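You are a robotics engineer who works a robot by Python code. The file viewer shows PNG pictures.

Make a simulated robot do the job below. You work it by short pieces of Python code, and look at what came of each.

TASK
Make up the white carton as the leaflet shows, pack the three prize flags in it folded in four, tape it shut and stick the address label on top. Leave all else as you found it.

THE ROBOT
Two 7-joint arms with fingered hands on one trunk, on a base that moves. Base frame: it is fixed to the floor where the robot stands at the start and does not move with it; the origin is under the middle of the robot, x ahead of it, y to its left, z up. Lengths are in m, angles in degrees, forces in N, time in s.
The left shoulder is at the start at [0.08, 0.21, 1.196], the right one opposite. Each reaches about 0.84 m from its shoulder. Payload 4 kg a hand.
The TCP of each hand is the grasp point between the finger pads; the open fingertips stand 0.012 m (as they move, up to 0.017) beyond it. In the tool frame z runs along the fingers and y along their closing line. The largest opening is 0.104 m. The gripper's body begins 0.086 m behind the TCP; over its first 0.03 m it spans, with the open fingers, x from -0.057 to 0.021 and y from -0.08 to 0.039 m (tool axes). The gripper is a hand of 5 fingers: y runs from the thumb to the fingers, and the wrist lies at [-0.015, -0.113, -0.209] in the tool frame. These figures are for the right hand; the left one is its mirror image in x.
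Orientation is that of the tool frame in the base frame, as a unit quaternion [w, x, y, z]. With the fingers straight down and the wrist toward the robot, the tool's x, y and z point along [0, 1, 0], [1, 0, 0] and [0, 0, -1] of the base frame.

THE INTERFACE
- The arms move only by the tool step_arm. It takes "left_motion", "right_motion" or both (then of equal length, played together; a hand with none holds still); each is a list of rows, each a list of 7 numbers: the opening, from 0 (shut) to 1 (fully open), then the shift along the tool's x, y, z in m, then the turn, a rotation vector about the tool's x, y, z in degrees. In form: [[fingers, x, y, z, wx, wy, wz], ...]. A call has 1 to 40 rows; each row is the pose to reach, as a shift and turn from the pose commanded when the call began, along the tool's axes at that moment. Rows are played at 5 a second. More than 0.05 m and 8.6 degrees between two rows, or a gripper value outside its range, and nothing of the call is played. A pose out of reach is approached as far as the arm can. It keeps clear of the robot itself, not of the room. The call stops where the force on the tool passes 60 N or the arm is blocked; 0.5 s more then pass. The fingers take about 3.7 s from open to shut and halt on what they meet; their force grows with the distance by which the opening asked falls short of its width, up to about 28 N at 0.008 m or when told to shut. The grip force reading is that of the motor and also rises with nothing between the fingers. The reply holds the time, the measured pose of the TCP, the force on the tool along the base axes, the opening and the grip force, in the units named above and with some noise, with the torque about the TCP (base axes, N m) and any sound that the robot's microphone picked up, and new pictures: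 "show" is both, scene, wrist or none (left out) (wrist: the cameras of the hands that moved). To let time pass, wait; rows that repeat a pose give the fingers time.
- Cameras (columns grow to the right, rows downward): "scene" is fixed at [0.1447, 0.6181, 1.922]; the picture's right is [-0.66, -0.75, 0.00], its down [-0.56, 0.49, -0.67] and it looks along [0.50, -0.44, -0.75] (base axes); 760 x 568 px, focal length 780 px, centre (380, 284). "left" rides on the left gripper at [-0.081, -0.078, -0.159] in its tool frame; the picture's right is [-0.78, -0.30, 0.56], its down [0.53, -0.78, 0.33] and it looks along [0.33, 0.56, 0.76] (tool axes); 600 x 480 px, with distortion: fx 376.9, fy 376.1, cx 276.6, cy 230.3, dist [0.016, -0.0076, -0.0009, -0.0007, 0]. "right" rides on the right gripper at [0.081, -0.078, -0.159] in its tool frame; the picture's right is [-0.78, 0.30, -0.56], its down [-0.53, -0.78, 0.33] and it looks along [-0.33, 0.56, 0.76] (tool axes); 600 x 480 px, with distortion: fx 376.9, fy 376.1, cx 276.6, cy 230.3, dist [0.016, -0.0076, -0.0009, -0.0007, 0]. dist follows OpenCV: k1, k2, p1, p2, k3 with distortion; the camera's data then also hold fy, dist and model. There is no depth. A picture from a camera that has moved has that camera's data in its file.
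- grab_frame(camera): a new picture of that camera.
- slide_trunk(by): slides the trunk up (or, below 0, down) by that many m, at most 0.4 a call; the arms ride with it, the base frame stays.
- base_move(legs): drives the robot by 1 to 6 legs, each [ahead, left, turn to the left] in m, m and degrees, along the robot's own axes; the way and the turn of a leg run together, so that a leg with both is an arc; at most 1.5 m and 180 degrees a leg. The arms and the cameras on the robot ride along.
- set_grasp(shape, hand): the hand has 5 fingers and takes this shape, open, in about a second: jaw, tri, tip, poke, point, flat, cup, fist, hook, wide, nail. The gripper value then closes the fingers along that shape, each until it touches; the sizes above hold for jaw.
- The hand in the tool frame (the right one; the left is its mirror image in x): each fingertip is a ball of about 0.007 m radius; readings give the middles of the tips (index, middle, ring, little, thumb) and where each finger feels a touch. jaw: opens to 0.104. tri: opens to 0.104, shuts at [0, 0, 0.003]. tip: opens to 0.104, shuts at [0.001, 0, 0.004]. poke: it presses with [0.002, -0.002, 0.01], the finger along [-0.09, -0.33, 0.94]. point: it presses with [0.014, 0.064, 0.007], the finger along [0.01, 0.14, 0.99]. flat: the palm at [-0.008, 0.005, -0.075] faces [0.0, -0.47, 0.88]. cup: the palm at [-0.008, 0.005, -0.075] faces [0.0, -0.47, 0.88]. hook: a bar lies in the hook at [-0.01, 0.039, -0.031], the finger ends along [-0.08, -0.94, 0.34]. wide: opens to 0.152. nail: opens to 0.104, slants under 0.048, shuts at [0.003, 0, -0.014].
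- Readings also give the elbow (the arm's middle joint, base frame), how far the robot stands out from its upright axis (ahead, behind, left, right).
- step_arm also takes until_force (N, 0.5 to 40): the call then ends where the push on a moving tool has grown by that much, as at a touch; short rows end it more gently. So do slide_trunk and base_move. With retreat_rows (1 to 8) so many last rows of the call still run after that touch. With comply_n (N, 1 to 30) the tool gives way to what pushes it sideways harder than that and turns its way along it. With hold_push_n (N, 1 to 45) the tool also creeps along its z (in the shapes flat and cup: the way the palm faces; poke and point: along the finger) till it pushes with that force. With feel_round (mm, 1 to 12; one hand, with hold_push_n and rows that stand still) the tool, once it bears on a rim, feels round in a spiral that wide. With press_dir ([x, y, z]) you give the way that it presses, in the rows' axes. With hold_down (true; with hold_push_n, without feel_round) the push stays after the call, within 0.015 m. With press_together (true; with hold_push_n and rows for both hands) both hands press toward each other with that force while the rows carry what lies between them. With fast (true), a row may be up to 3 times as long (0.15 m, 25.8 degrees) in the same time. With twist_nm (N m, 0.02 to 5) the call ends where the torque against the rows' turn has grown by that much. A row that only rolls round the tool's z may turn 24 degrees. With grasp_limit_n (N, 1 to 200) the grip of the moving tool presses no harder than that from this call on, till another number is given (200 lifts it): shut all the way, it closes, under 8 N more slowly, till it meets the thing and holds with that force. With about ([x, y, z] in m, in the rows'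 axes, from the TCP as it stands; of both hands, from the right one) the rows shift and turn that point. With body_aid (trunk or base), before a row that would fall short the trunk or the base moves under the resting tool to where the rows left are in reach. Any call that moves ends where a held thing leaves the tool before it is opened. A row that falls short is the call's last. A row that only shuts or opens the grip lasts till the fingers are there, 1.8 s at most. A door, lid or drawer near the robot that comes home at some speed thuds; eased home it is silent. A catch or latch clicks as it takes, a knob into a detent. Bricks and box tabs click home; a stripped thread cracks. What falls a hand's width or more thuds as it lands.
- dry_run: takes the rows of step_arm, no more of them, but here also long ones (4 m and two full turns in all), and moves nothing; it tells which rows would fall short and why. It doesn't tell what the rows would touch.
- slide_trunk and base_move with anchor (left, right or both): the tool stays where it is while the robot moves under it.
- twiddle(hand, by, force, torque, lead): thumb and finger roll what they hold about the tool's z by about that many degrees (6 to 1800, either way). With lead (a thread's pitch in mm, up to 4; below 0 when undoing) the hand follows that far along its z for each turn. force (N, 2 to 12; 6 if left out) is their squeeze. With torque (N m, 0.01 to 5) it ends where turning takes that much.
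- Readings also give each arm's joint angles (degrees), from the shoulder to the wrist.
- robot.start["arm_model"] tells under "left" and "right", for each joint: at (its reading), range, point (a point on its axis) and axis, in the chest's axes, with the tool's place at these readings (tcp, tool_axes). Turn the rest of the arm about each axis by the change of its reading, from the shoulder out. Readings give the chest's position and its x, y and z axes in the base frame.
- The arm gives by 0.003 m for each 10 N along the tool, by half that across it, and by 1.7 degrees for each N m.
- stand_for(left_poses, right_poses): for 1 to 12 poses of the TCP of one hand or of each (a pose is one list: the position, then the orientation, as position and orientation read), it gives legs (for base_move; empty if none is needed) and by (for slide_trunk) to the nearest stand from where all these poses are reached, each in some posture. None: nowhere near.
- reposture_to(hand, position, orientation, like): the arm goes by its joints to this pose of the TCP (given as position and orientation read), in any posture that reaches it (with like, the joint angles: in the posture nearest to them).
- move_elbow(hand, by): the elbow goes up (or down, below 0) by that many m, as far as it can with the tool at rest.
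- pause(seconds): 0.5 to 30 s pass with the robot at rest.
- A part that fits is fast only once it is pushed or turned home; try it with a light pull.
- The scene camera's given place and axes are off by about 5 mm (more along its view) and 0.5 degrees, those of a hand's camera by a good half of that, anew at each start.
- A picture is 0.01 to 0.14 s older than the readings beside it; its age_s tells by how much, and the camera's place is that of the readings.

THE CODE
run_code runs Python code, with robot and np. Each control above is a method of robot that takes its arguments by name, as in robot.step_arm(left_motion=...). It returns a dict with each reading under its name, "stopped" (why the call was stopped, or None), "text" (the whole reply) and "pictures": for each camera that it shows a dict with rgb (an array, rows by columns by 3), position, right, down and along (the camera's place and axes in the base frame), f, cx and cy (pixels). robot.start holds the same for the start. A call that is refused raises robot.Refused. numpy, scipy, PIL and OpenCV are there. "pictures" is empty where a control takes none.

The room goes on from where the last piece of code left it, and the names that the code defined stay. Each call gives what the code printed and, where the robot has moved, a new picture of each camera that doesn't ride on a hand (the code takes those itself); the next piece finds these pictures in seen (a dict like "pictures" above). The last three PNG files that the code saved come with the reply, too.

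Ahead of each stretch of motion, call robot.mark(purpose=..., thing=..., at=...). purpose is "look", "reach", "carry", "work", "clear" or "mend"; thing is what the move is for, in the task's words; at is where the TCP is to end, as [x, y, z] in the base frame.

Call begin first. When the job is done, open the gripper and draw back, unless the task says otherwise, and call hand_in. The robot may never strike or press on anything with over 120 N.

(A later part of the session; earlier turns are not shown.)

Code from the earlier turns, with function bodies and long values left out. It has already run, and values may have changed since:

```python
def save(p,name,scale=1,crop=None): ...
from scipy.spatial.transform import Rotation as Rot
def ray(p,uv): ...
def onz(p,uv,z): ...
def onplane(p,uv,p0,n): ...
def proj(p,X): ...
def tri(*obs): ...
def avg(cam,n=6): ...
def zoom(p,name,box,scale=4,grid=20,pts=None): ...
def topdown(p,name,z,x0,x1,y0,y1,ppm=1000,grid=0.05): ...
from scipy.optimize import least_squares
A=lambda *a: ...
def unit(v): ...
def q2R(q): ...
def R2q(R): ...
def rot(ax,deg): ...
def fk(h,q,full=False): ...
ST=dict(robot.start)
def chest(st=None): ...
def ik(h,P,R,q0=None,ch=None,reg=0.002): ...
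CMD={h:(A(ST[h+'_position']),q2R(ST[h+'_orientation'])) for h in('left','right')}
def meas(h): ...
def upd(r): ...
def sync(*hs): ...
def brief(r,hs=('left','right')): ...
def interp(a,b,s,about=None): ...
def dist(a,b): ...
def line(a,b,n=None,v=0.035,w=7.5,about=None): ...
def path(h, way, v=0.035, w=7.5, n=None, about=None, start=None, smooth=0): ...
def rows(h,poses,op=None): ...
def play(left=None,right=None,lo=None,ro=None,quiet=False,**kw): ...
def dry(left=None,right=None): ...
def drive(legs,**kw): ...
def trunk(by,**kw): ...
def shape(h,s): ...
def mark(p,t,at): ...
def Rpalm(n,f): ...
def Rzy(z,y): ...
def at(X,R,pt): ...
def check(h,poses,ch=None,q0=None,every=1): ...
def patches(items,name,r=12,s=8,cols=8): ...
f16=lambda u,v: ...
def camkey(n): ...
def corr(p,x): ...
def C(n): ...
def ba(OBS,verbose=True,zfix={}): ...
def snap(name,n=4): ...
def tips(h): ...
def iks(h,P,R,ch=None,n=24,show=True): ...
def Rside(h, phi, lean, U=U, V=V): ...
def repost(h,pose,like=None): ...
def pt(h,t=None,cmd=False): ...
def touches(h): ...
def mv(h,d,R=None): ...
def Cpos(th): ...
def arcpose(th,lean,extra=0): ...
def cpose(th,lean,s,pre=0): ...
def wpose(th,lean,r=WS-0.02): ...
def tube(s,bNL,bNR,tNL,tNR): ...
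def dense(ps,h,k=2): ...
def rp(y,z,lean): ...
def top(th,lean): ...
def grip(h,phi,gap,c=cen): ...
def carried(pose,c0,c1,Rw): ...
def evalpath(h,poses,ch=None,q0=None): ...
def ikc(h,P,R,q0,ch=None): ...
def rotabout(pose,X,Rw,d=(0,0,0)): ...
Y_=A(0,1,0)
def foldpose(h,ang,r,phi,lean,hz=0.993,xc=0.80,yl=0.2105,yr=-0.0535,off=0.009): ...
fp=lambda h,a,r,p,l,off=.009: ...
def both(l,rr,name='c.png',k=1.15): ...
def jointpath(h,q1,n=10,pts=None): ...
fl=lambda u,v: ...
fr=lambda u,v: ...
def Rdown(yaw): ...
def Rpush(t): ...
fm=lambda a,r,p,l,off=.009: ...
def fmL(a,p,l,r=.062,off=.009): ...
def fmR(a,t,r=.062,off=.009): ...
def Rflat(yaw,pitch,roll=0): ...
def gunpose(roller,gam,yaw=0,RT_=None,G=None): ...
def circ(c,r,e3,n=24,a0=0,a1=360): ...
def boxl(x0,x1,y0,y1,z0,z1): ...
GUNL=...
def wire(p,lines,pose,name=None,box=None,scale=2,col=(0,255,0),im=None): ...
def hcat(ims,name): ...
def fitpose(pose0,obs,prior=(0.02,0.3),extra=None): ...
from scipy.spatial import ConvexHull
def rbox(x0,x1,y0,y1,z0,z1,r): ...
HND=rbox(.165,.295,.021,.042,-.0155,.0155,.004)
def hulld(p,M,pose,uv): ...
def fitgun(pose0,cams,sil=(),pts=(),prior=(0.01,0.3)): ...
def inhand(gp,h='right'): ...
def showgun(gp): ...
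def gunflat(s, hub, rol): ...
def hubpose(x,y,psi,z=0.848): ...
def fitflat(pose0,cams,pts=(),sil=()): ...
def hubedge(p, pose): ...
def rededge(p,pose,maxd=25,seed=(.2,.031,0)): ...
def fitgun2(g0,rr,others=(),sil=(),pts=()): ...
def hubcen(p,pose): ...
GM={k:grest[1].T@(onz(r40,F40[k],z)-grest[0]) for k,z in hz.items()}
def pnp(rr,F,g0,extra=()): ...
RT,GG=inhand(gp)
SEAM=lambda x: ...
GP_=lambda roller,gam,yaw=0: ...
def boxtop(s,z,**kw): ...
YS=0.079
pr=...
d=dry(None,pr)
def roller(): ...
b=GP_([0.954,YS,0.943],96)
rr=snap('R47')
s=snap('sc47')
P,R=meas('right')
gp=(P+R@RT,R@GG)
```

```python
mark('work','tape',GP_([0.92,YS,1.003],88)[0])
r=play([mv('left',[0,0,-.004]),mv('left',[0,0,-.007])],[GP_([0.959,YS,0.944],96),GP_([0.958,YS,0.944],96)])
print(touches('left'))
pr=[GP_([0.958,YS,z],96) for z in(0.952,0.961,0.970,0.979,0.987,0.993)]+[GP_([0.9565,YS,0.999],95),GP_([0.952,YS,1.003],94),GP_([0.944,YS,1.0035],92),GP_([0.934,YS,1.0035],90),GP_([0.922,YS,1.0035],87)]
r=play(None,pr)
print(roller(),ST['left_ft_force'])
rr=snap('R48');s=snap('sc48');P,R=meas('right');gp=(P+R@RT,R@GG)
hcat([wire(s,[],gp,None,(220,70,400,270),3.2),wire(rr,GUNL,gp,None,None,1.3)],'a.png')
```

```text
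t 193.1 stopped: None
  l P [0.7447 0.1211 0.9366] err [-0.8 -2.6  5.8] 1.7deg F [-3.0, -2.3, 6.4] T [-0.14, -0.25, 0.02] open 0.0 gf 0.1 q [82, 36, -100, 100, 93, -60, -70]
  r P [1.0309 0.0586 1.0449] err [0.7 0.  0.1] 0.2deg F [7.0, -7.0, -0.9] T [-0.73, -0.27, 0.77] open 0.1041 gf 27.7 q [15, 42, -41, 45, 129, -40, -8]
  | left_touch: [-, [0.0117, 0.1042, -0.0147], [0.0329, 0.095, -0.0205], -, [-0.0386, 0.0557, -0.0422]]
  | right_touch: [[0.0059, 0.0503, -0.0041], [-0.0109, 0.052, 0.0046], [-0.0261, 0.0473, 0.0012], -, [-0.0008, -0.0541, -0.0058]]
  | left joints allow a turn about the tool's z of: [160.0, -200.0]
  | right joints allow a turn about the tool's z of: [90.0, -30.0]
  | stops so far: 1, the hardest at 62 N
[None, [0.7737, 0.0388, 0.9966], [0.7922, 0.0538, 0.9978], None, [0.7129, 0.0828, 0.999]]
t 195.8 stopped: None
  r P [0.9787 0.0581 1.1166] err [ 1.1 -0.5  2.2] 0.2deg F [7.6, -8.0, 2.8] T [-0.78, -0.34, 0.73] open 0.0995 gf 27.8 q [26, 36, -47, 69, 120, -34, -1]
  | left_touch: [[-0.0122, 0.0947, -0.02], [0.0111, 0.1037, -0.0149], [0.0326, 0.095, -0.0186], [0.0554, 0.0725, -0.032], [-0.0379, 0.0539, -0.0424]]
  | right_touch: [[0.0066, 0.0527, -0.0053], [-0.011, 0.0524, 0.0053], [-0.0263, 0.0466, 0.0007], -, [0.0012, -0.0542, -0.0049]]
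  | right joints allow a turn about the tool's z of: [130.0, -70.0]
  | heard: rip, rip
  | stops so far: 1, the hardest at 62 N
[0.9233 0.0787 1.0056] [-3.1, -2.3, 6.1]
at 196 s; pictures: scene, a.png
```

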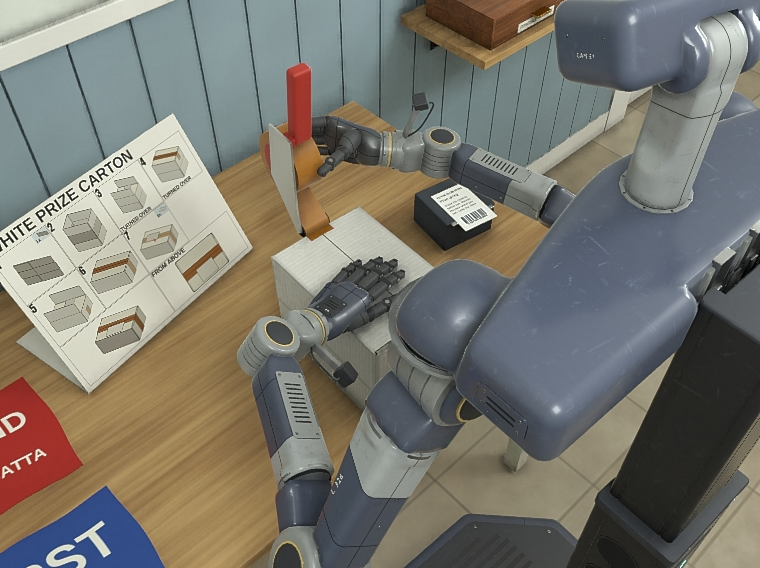

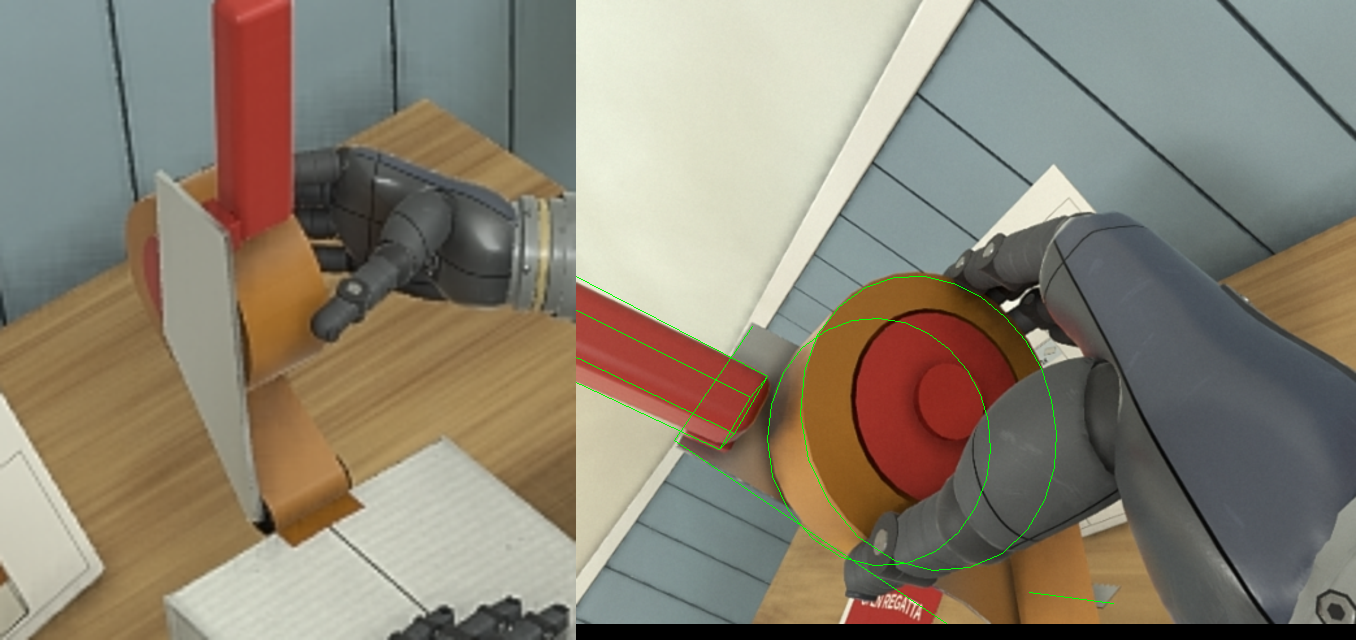

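```python
zoom(s,'a.png',(262,185,382,275),9,10)
boxtop(s,.995,FL=(271.5,256.5),FR=(358,206.5),sF=(323,235.5),t1=(311.5,240.7),t2=(333.3,228.3))
l=snap('L48');save(l,'l.png',1.3)
```

```text
FL [0.9172 0.1728 0.995 ]
FR [ 0.9157 -0.0104  0.995 ]
sF [0.8999 0.0794 0.995 ]
t1 [0.9029 0.1014 0.995 ]
t2 [0.9019 0.0556 0.995 ]
at 196 s; pictures: a.png, l.png
```

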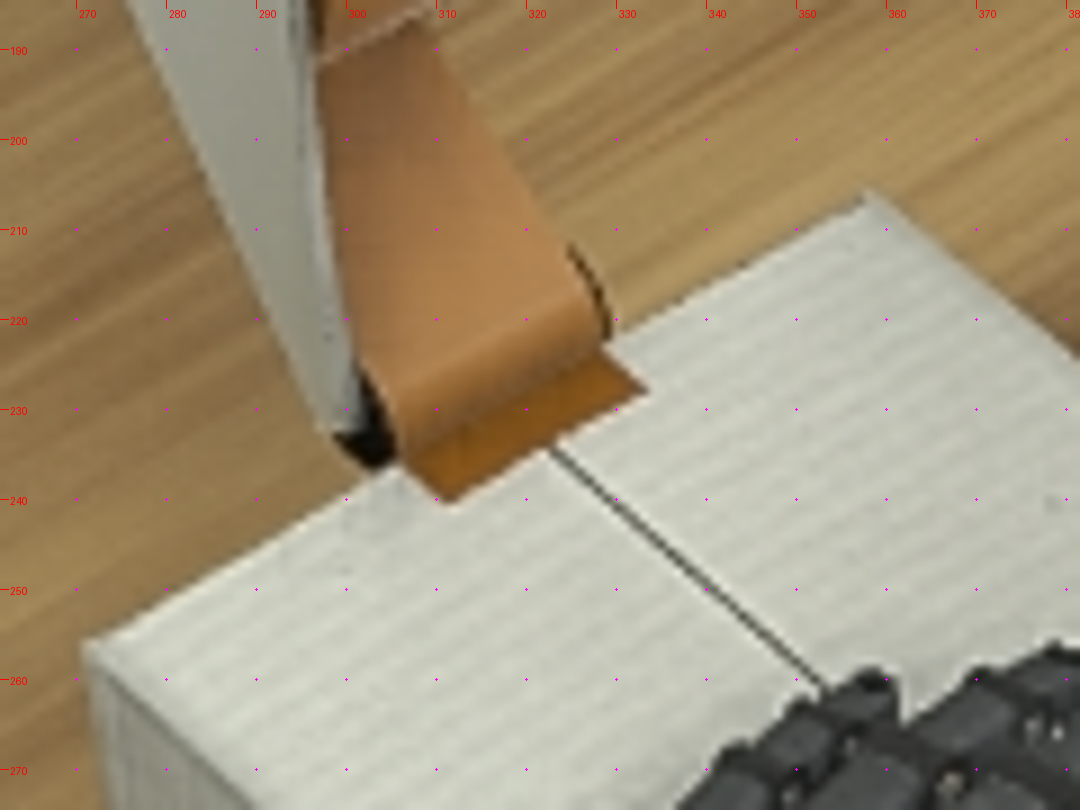

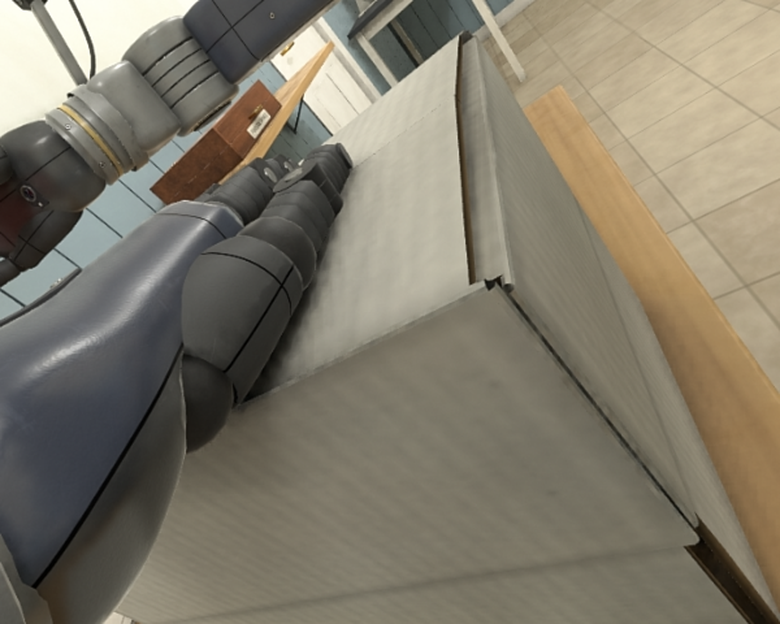

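```python
r=play([mv('left',[0,0,-.004]),mv('left',[0,0,-.008])],[GP_([0.923,YS,1.005],87),GP_([0.923,YS,1.0065],87)])
print(touches('left'))
pr=[GP_([x,YS,z],g) for x,z,g in[(0.918,1.0075,86),(0.911,1.007,85),(0.902,1.0055,83),(0.892,1.0045,81),(0.882,1.004,79),(0.872,1.004,77)]]
r=play(None,pr)
print(roller(),ST['left_ft_force'])
rr=snap('R49');s=snap('sc49');P,R=meas('right');gp=(P+R@RT,R@GG)
hcat([wire(s,[],gp,None,(250,120,400,300),3.5),wire(rr,GUNL,gp,None,None,1.3)],'a.png')
```

```text
t 197.5 stopped: None
  l P [0.7435 0.1206 0.933 ] err [-2.  -3.1 10.2] 2.0deg F [-2.4, -2.8, 14.8] T [-0.19, -0.15, -0.1] open 0.0 gf 0.0 q [82, 35, -101, 100, 93, -60, -71]
  r P [0.9787 0.0591 1.1171] err [ 0.1  0.5 -0.3] 0.9deg F [1.4, -5.8, 0.4] T [-0.75, 0.12, 0.46] open 0.1015 gf 27.7 q [26, 37, -48, 68, 120, -34, 0]
  | left_touch: [[-0.0115, 0.0935, -0.0208], [0.0102, 0.1042, -0.0148], [0.0326, 0.0956, -0.0214], -, [-0.0217, 0.0044, -0.0662]]
  | right_touch: [[0.0063, 0.0507, -0.0037], [-0.0118, 0.0515, 0.0042], [-0.0266, 0.0462, 0.0008], -, [-0.0004, -0.0536, -0.0052]]
  | left joints allow a turn about the tool's z of: [160.0, -200.0]
  | right joints allow a turn about the tool's z of: [120.0, -70.0]
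  | stops so far: 1, the hardest at 62 N
[[0.7475, 0.0459, 0.9939], [0.7712, 0.0385, 0.9936], [0.7909, 0.0536, 0.9956], None, [0.7165, 0.1415, 0.9939]]
t 199.8 stopped: stopped in row 6 (right hand): the held thing left the tool; the commanded pose is now the measured one
  r P [0.9093 0.0588 1.1232] err [1.8 0.2 0.3] 1.0deg F [-1.8, -6.0, 3.0] T [-0.83, 0.23, 0.23] open 0.0267 gf 0.1 q [33, 23, -49, 82, 117, -37, -9]
  | left_touch: [[-0.0111, 0.0916, -0.0182], [0.0108, 0.102, -0.0122], [0.0335, 0.093, -0.0173], -, [-0.0249, 0.004, -0.0655]]
  | right joints allow a turn about the tool's z of: [170.0, -100.0]
  | heard: snap
  | stops so far: 1, the hardest at 62 N
  | stopped in row 6 (right hand): the held thing left the tool; the commanded pose is now the measured one
[0.8717 0.0791 1.005 ] [-0.7, -4.2, 3.5]
at 200 s; pictures: scene, a.png
```

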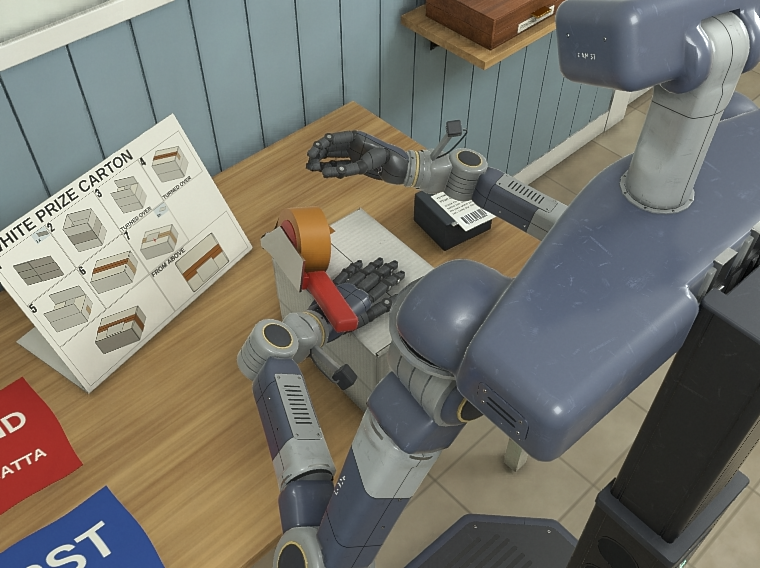

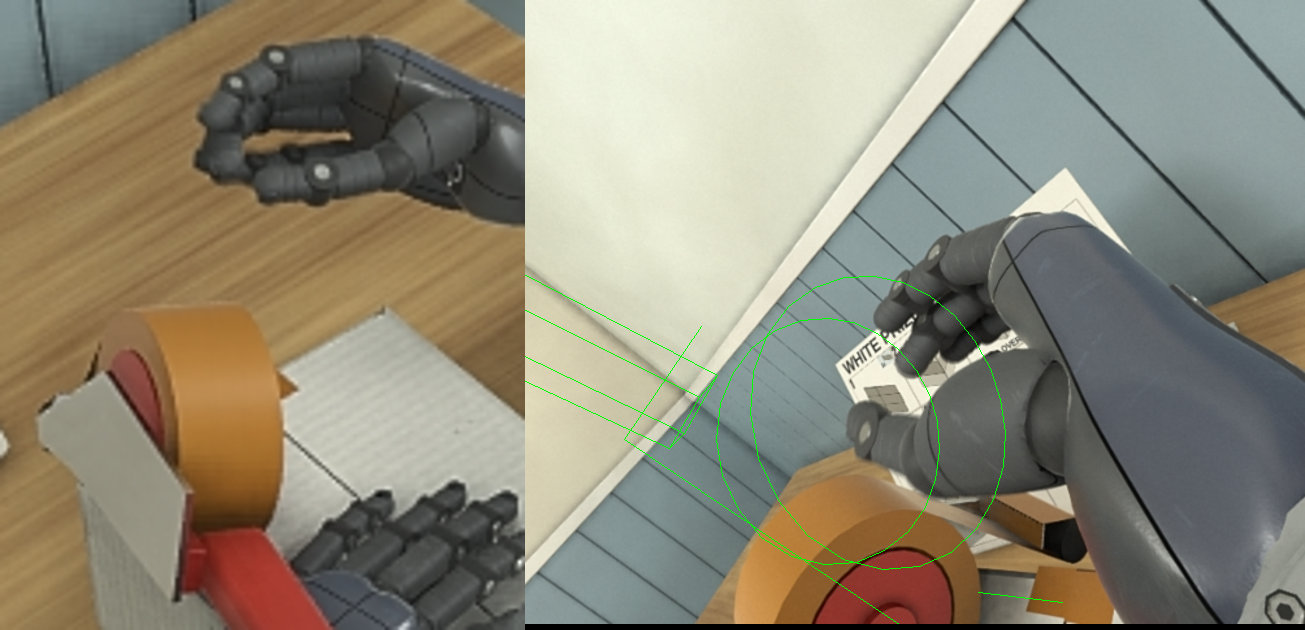

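```python
s=snap('sc50');l=snap('L50');rr=snap('R50')
zoom(s,'a.png',(230,170,430,380),5,10);both(l,rr)
```

```text
at 201 s; pictures: a.png, c.png
```

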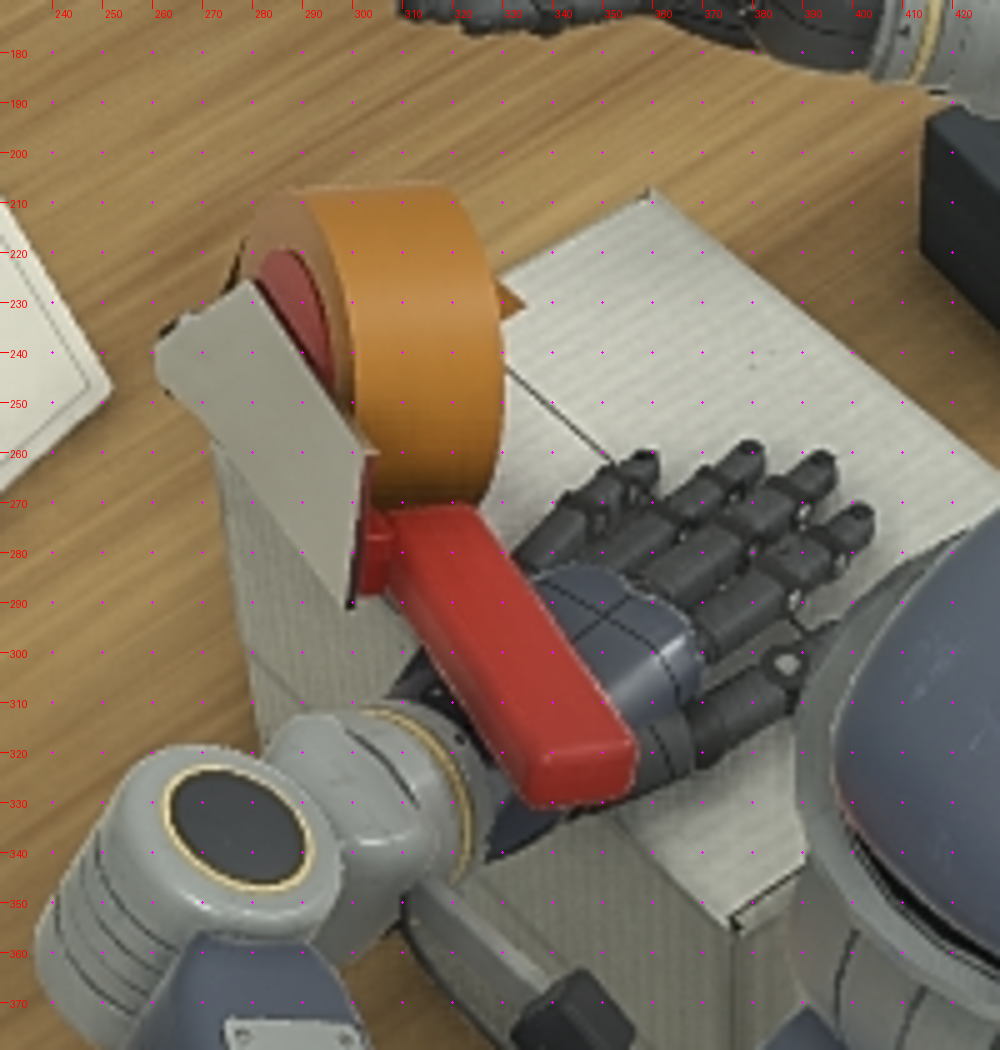

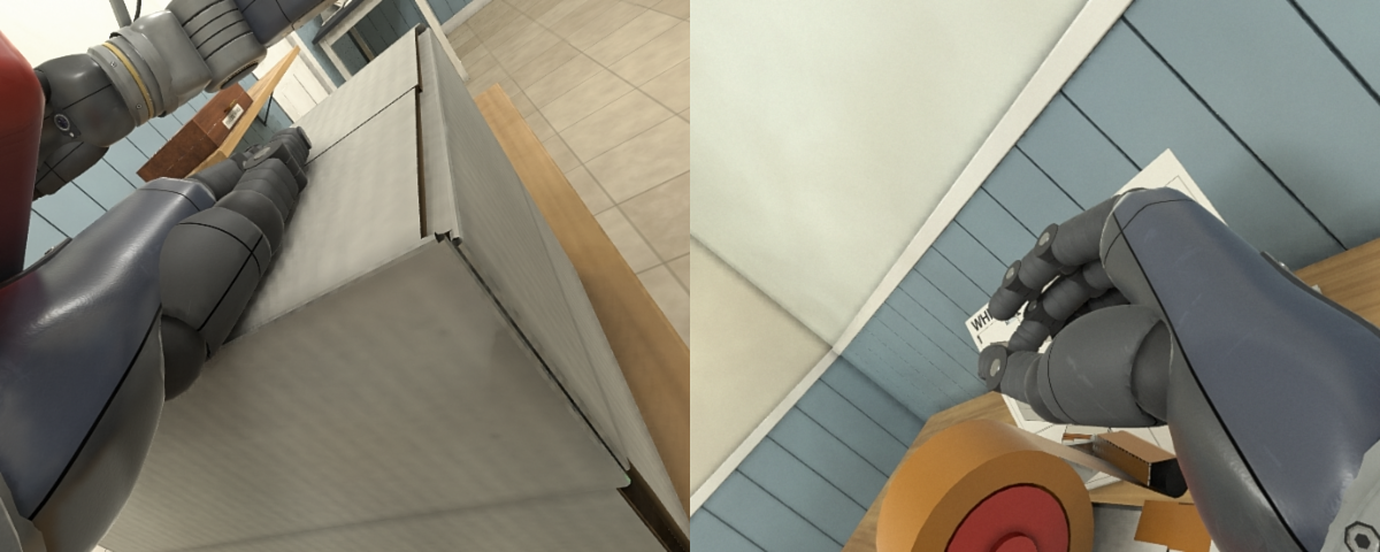

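```python
g=np.radians(10);e1=A(-np.cos(g),0,np.sin(g));R0=np.stack([e1,np.cross(Y_,e1),Y_],1)
g0=(A(0.95,0.15,1.01),R0)
gp=fitpose(g0,[(s,(302.5,260),GM['a']+A(0,0,.003)),(s,(298.7,291),GM['b']+A(0,0,.003)),(s,(346,324.5),A(.293,.0315,0)),(rr,fr(1163,478),A(0,0,-.026)),(rr,fr(1017,551),GM['knob']),(rr,fr(1150,462),GM['blade1'])],prior=(0.05,0.5))
print(gp, gp[0]+gp[1]@A(.104,.06,0))
hcat([wire(s,GUNL,gp,None,(240,190,380,350),4),wire(rr,GUNL,gp,None,(130,300,480,480),2.2)],'a.png')
```

```text
res [-3.  -0.8 -3.3  0.3  1.6 -3.2  4.5  1.7  1.3  3.7 -5.6 -4.1]
(array([0.9601, 0.1497, 0.9699]), array([[-0.9505,  0.1499,  0.2721],
       [ 0.2096, -0.337 ,  0.9179],
       [ 0.2293,  0.9295,  0.2889]])) [0.8702 0.1513 1.0495]
at 201 s; pictures: a.png
```

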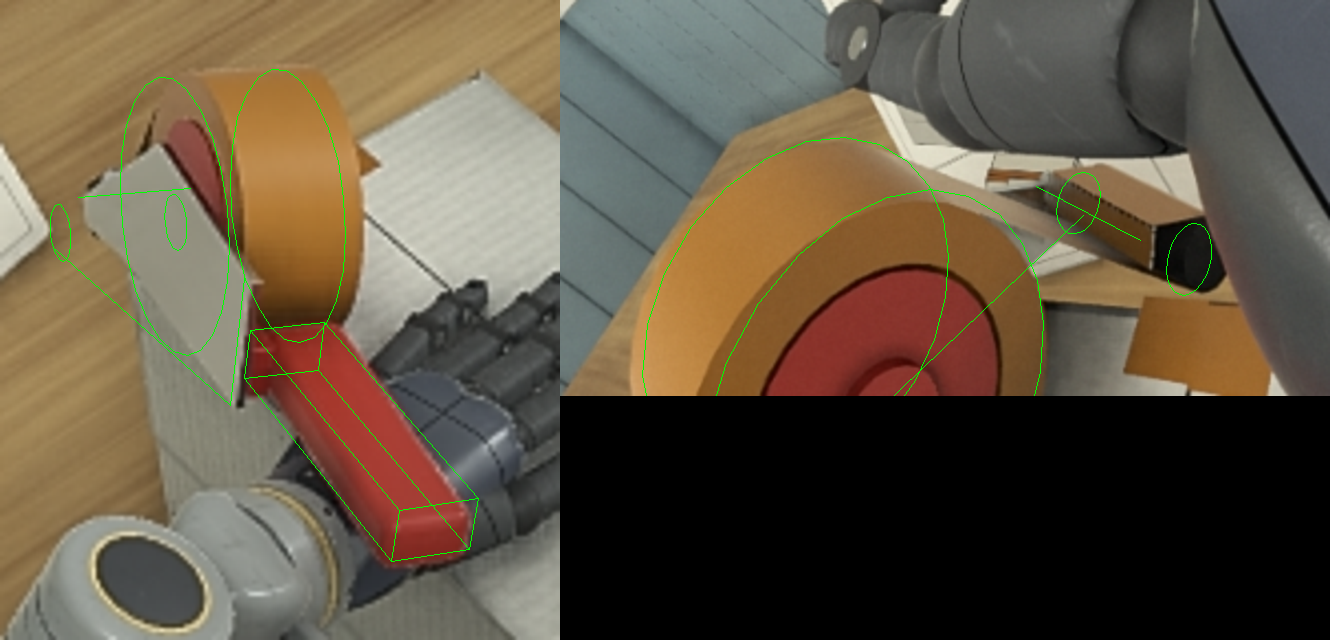

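```python
import inspect
for nm in ['sc51','L51','R51']: snap(nm)
from PIL import Image
Image.fromarray(C('sc51')['rgb'].astype(np.uint8)).resize((1520,1136),Image.BICUBIC).save('a.png')
Image.fromarray(C('L51')['rgb'].astype(np.uint8)).resize((1200,960),Image.BICUBIC).save('b.png')
Image.fromarray(C('R51')['rgb'].astype(np.uint8)).resize((1200,960),Image.BICUBIC).save('c.png')
```

```text
at 201 s; pictures: a.png, b.png, c.png
```

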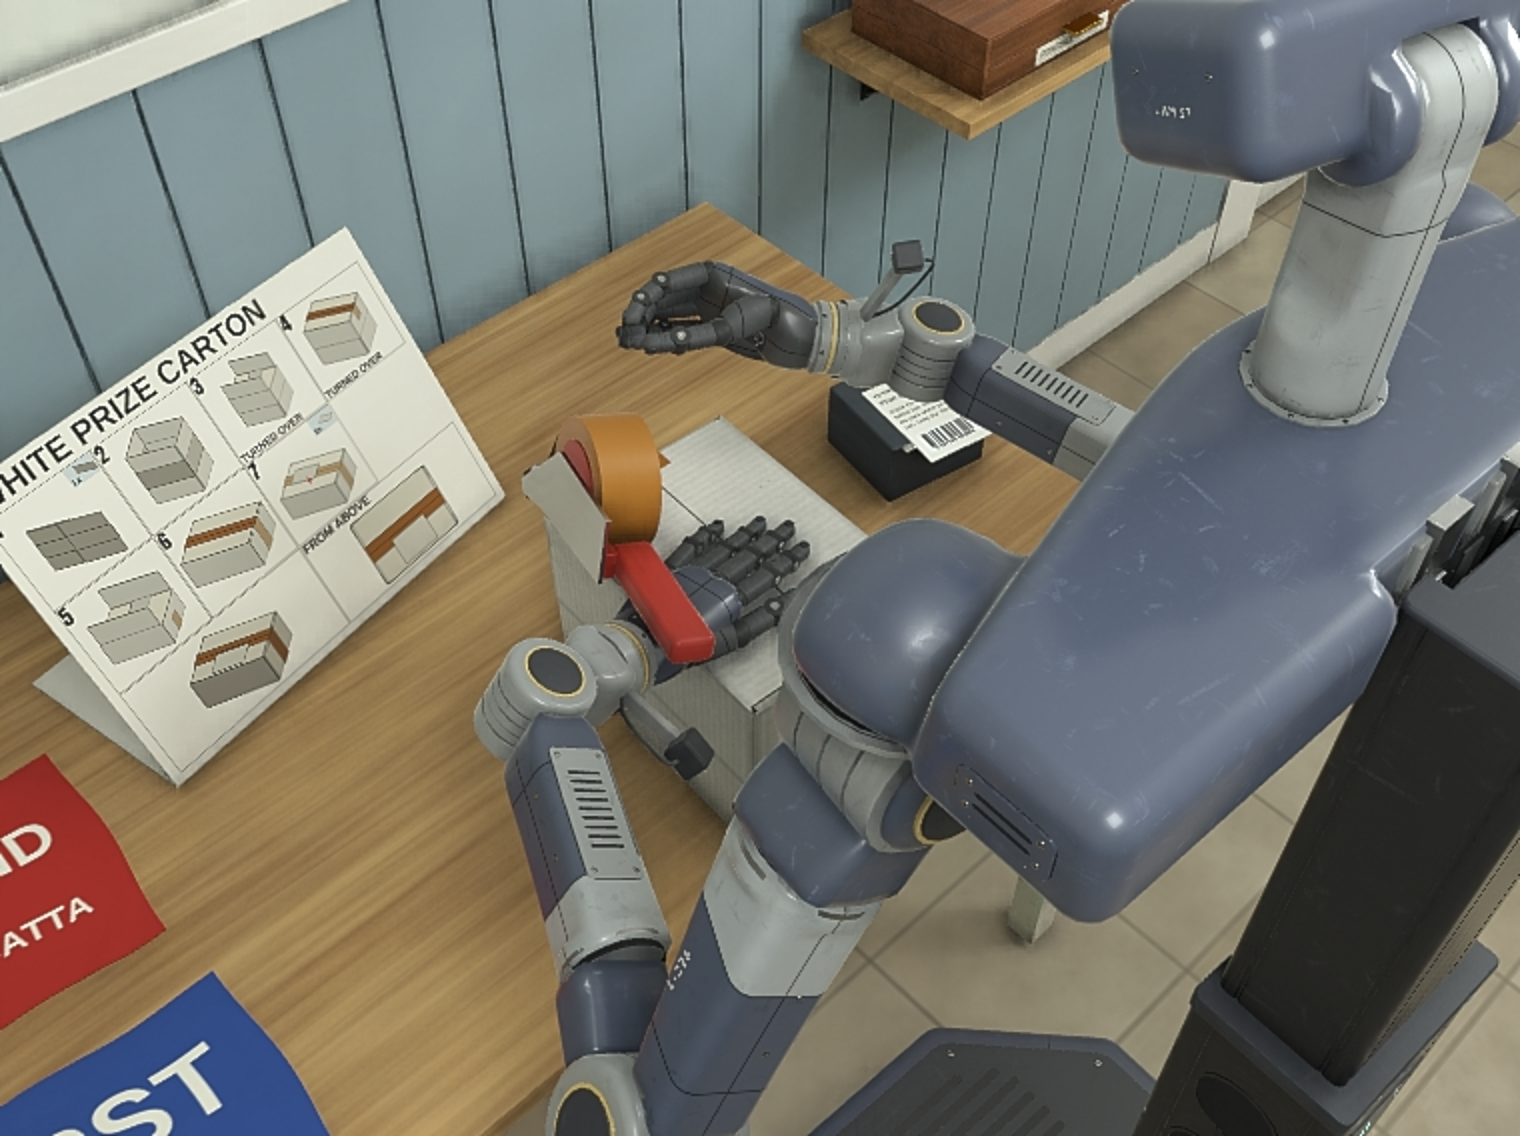

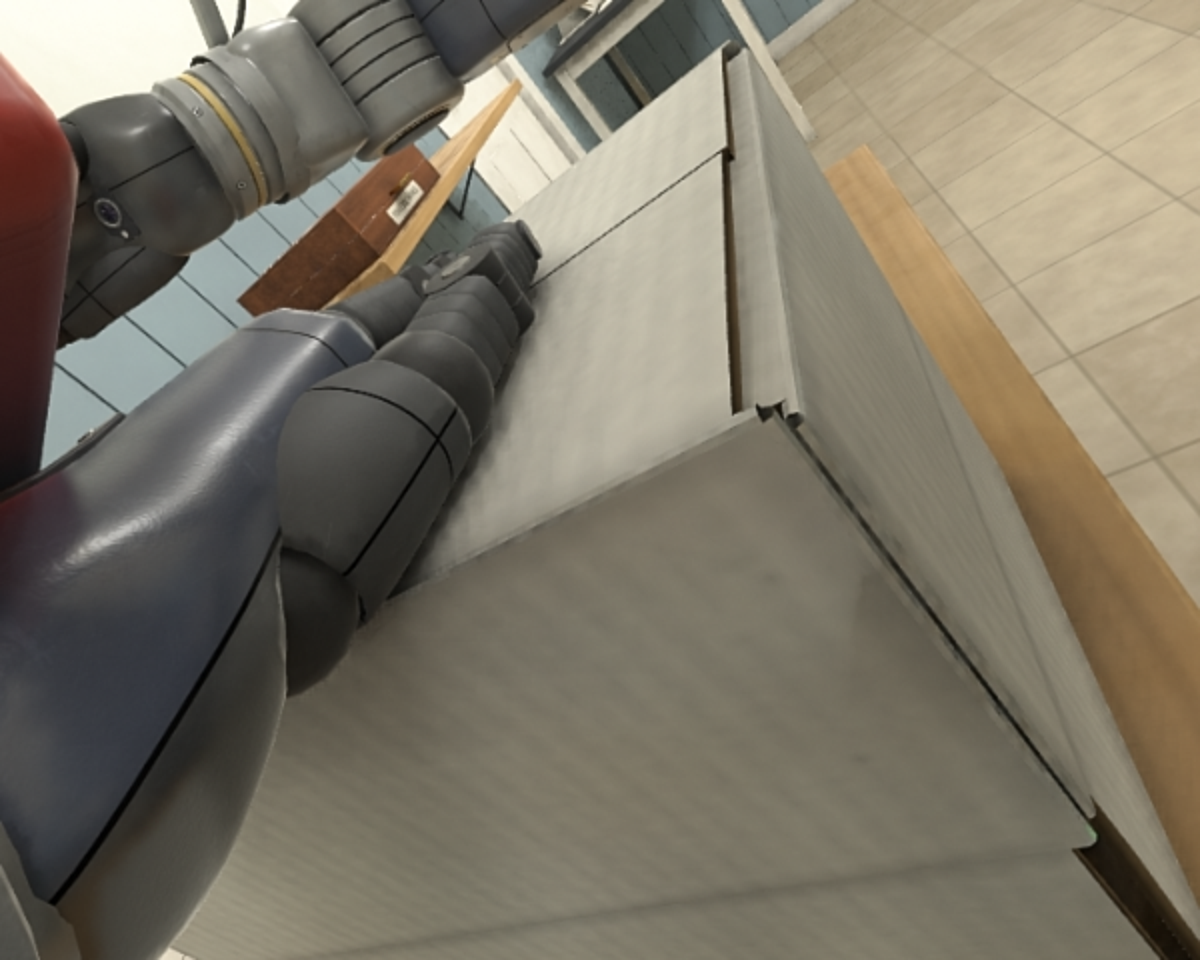

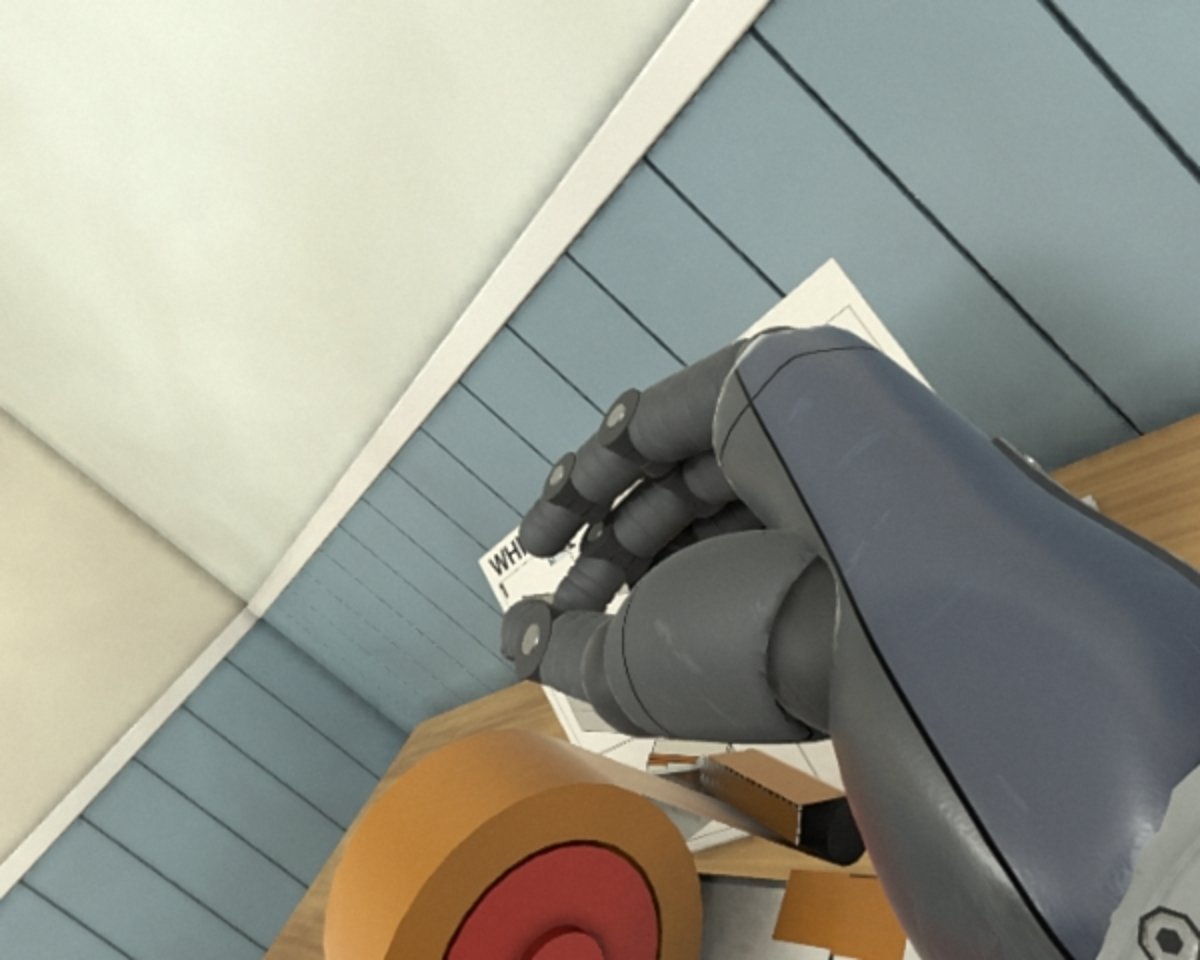

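```python
i1=wire(C('sc51'),GUNL,gp,box=(240,180,400,350),scale=6)
i2=wire(C('R51'),GUNL,gp,box=(140,330,480,480),scale=4)
i1.save('a.png');i2.save('b.png')
zoom(C('sc51'),'c.png',(240,180,400,350),6,10)
for l in GUNL: print(np.array(l).round(3).tolist()[:6], len(l))
print(HND.shape)
```

```text
[[0.165, 0.021, -0.016], [0.295, 0.021, -0.016], [0.295, 0.042, -0.016], [0.165, 0.042, -0.016], [0.165, 0.021, -0.016]] 5
[[0.165, 0.021, 0.016], [0.295, 0.021, 0.016], [0.295, 0.042, 0.016], [0.165, 0.042, 0.016], [0.165, 0.021, 0.016]] 5
[[0.165, 0.021, -0.016], [0.165, 0.021, 0.016]] 2
[[0.165, 0.042, -0.016], [0.165, 0.042, 0.016]] 2
[[0.295, 0.021, -0.016], [0.295, 0.021, 0.016]] 2
[[0.295, 0.042, -0.016], [0.295, 0.042, 0.016]] 2
[[0.012, 0.0, -0.026], [0.012, 0.003, -0.026], [0.01, 0.006, -0.026], [0.008, 0.008, -0.026], [0.006, 0.01, -0.026], [0.003, 0.012, -0.026]] 25
[[0.012, 0.0, 0.026], [0.012, 0.003, 0.026], [0.01, 0.006, 0.026], [0.008, 0.008, 0.026], [0.006, 0.01, 0.026], [0.003, 0.012, 0.026]] 25
[[0.158, 0.06, -0.024], [0.156, 0.074, -0.024], [0.151, 0.087, -0.024], [0.142, 0.098, -0.024], [0.131, 0.107, -0.024], [0.118, 0.112, -0.024]] 25
[[0.158, 0.06, 0.024], [0.156, 0.074, 0.024], [0.151, 0.087, 0.024], [0.142, 0.098, 0.024], [0.131, 0.107, 0.024], [0.118, 0.112, 0.024]] 25
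[[0.0, -0.008, 0.028], [0.18, 0.02, 0.028], [0.179, 0.073, 0.028]] 3
[[0.014, 0.023, -0.025], [0.014, 0.023, 0.025]] 2
(56, 3)
at 201 s; pictures: a.png, b.png, c.png
```

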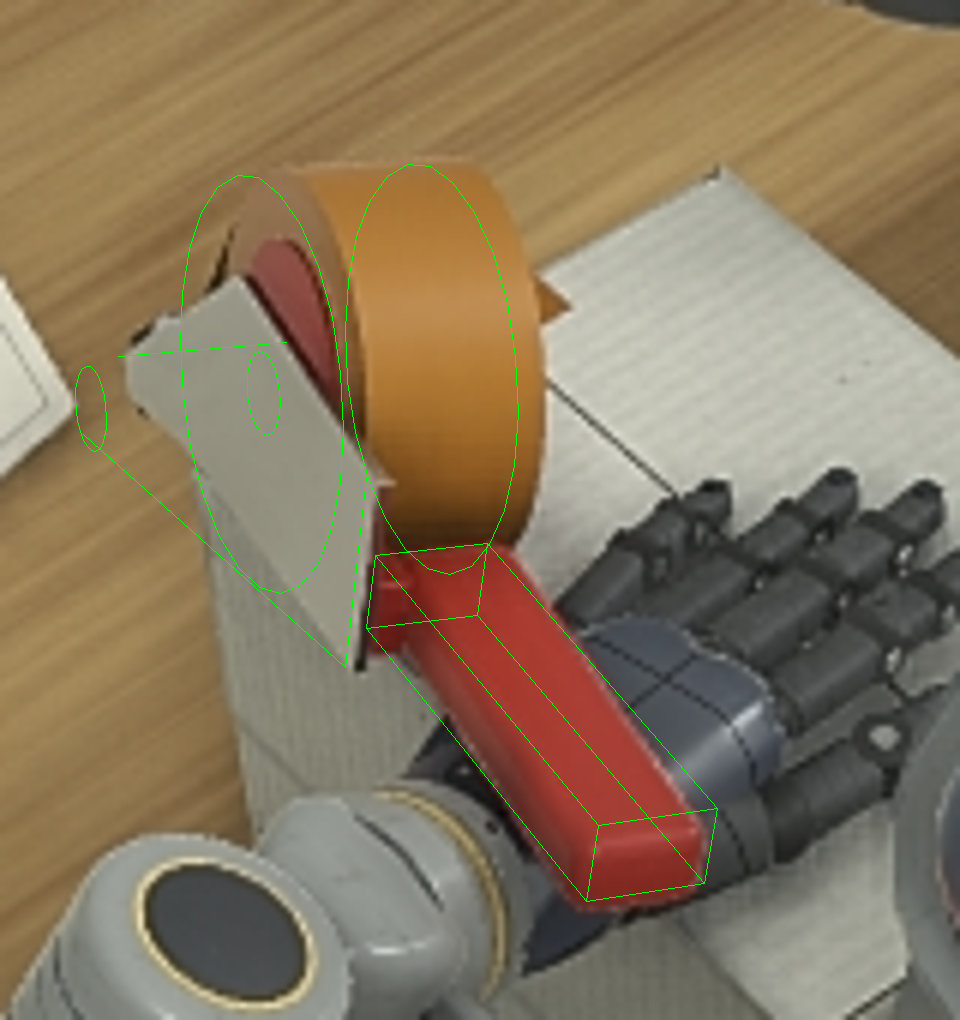

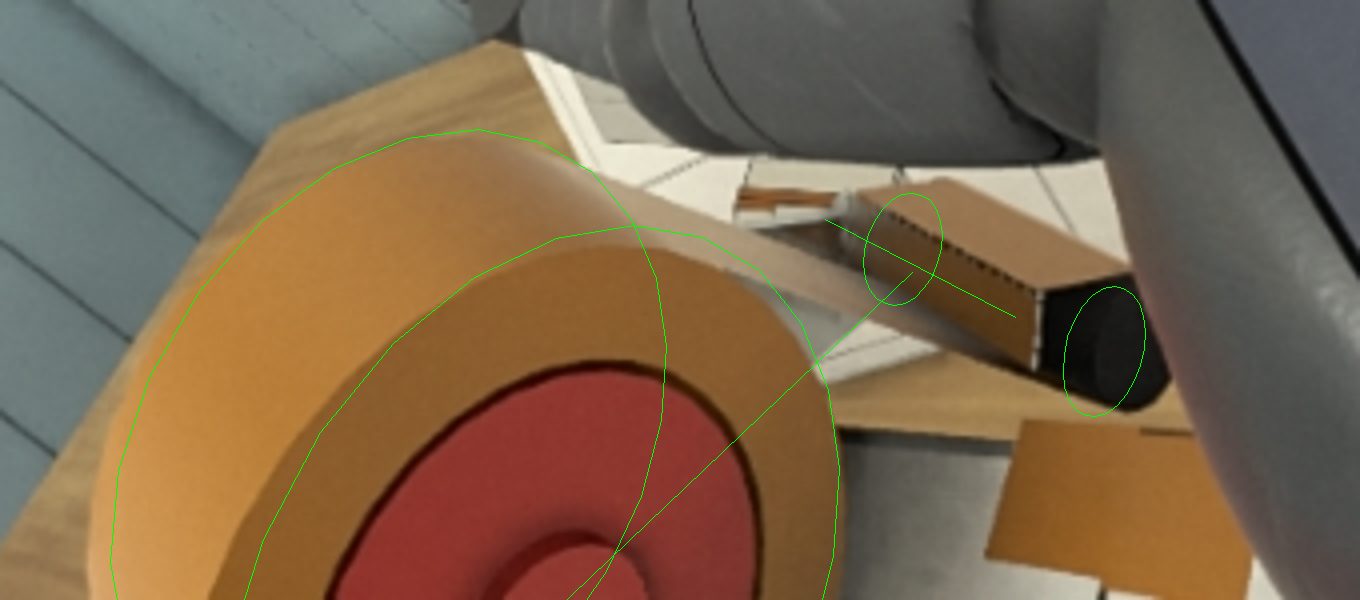

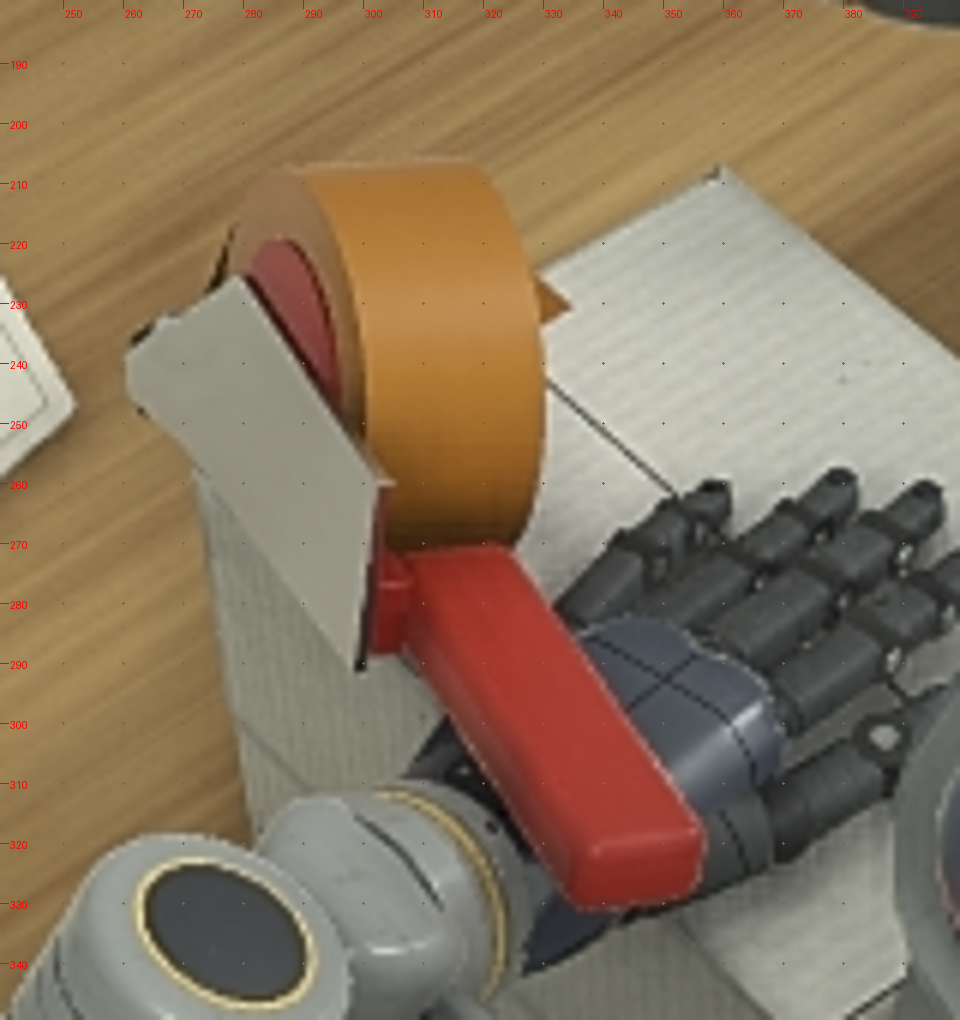

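```python
th=np.linspace(0,2*np.pi,181)
def circ(c,r,e3): return np.stack([c[0]+r*np.cos(th),c[1]+r*np.sin(th),e3+0*th],1)
def cd(p,M,po,uv):
    q=proj(p,po[0]+M@po[1].T);out=[]
    eq=ConvexHull(q).equations
    return (np.array(uv,float)@eq[:,:2].T+eq[:,2]).max(1)
S_=C('sc51');R_=C('R51')
fs=lambda x,y:(240+x/6-.5,180+y/6-.5)
fr_=lambda x,y:(140+x/4-.5,330+y/4-.5)
sc_face=[fs(*q) for q in[(367,400),(360,320),(340,235),(310,178),(270,175),(235,230)]]
sc_back=[fs(*q) for q in[(545,400),(538,300),(515,220),(470,165),(535,500)]]
r_face=[fr_(*q) for q in[(215,590),(300,440),(400,335),(520,262),(620,245),(720,272),(800,345),(842,450),(840,560)]]
r_back=[fr_(*q) for q in[(90,520),(115,410),(190,295),(300,185),(440,135),(520,142)]]
def fitall(po0):
    def P(x): return po0[0]+x[:3]+(np.eye(3)-Rot.from_rotvec(x[3:6]).as_matrix())@po0[1]@A(.13,.05,0),Rot.from_rotvec(x[3:6]).as_matrix()@po0[1]
    e=rededge(S_,po0)
    def f(x):
        po=P(x);c=(0.104+x[6],0.060+x[7]);r=0.054+x[8]
        res=list(cd(S_,circ(c,r,0.024),po,sc_face))+list(cd(S_,circ(c,r,-0.024),po,sc_back))
        res+=list(0.4*cd(R_,circ(c,r,-0.024),po,r_face))+list(0.4*cd(R_,circ(c,r,0.024),po,r_back))
        res+=list((hulld(S_,HND,po,e)+0.5)*min(1,4/np.sqrt(len(e))))
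        res+=list(proj(S_,po[0]+po[1]@GM['a'])[0]-fs(378,482))+list(proj(S_,po[0]+po[1]@GM['b'])[0]-fs(357,668))
        res+=list(0.4*(proj(R_,po[0]+po[1]@GM['blade1'])[0]-fr_(1038,292)))
        return np.r_[res,x[6:]/0.002]
    s_=least_squares(f,np.zeros(9),x_scale=0.01,loss='soft_l1');print('rms',np.sqrt(np.mean(s_.fun**2)),s_.x[6:]);return P(s_.x)
gp2=fitall(gp);print(gp2, gp2[0]+gp2[1]@A(.104,.06,0), gp2[0]+gp2[1]@A(.23,.0315,0))
i1=wire(C('sc51'),GUNL,gp2,box=(240,180,400,350),scale=5)
i2=wire(C('R51'),GUNL,gp2,box=(140,330,480,480),scale=4)
i1.save('a.png');i2.save('b.png')
wire(C('L51'),GUNL,gp2,'c.png',scale=1.5)
```

```text
rms 0.4648559516291282 [-0.0001  0.0001 -0.0001]
(array([0.9552, 0.1342, 0.9747]), array([[-0.9383,  0.1193,  0.3247],
       [ 0.2743, -0.3153,  0.9085],
       [ 0.2107,  0.9415,  0.2631]])) [0.8647 0.1439 1.0531] [0.7431 0.1874 1.0529]
at 201 s; pictures: a.png, b.png, c.png
```

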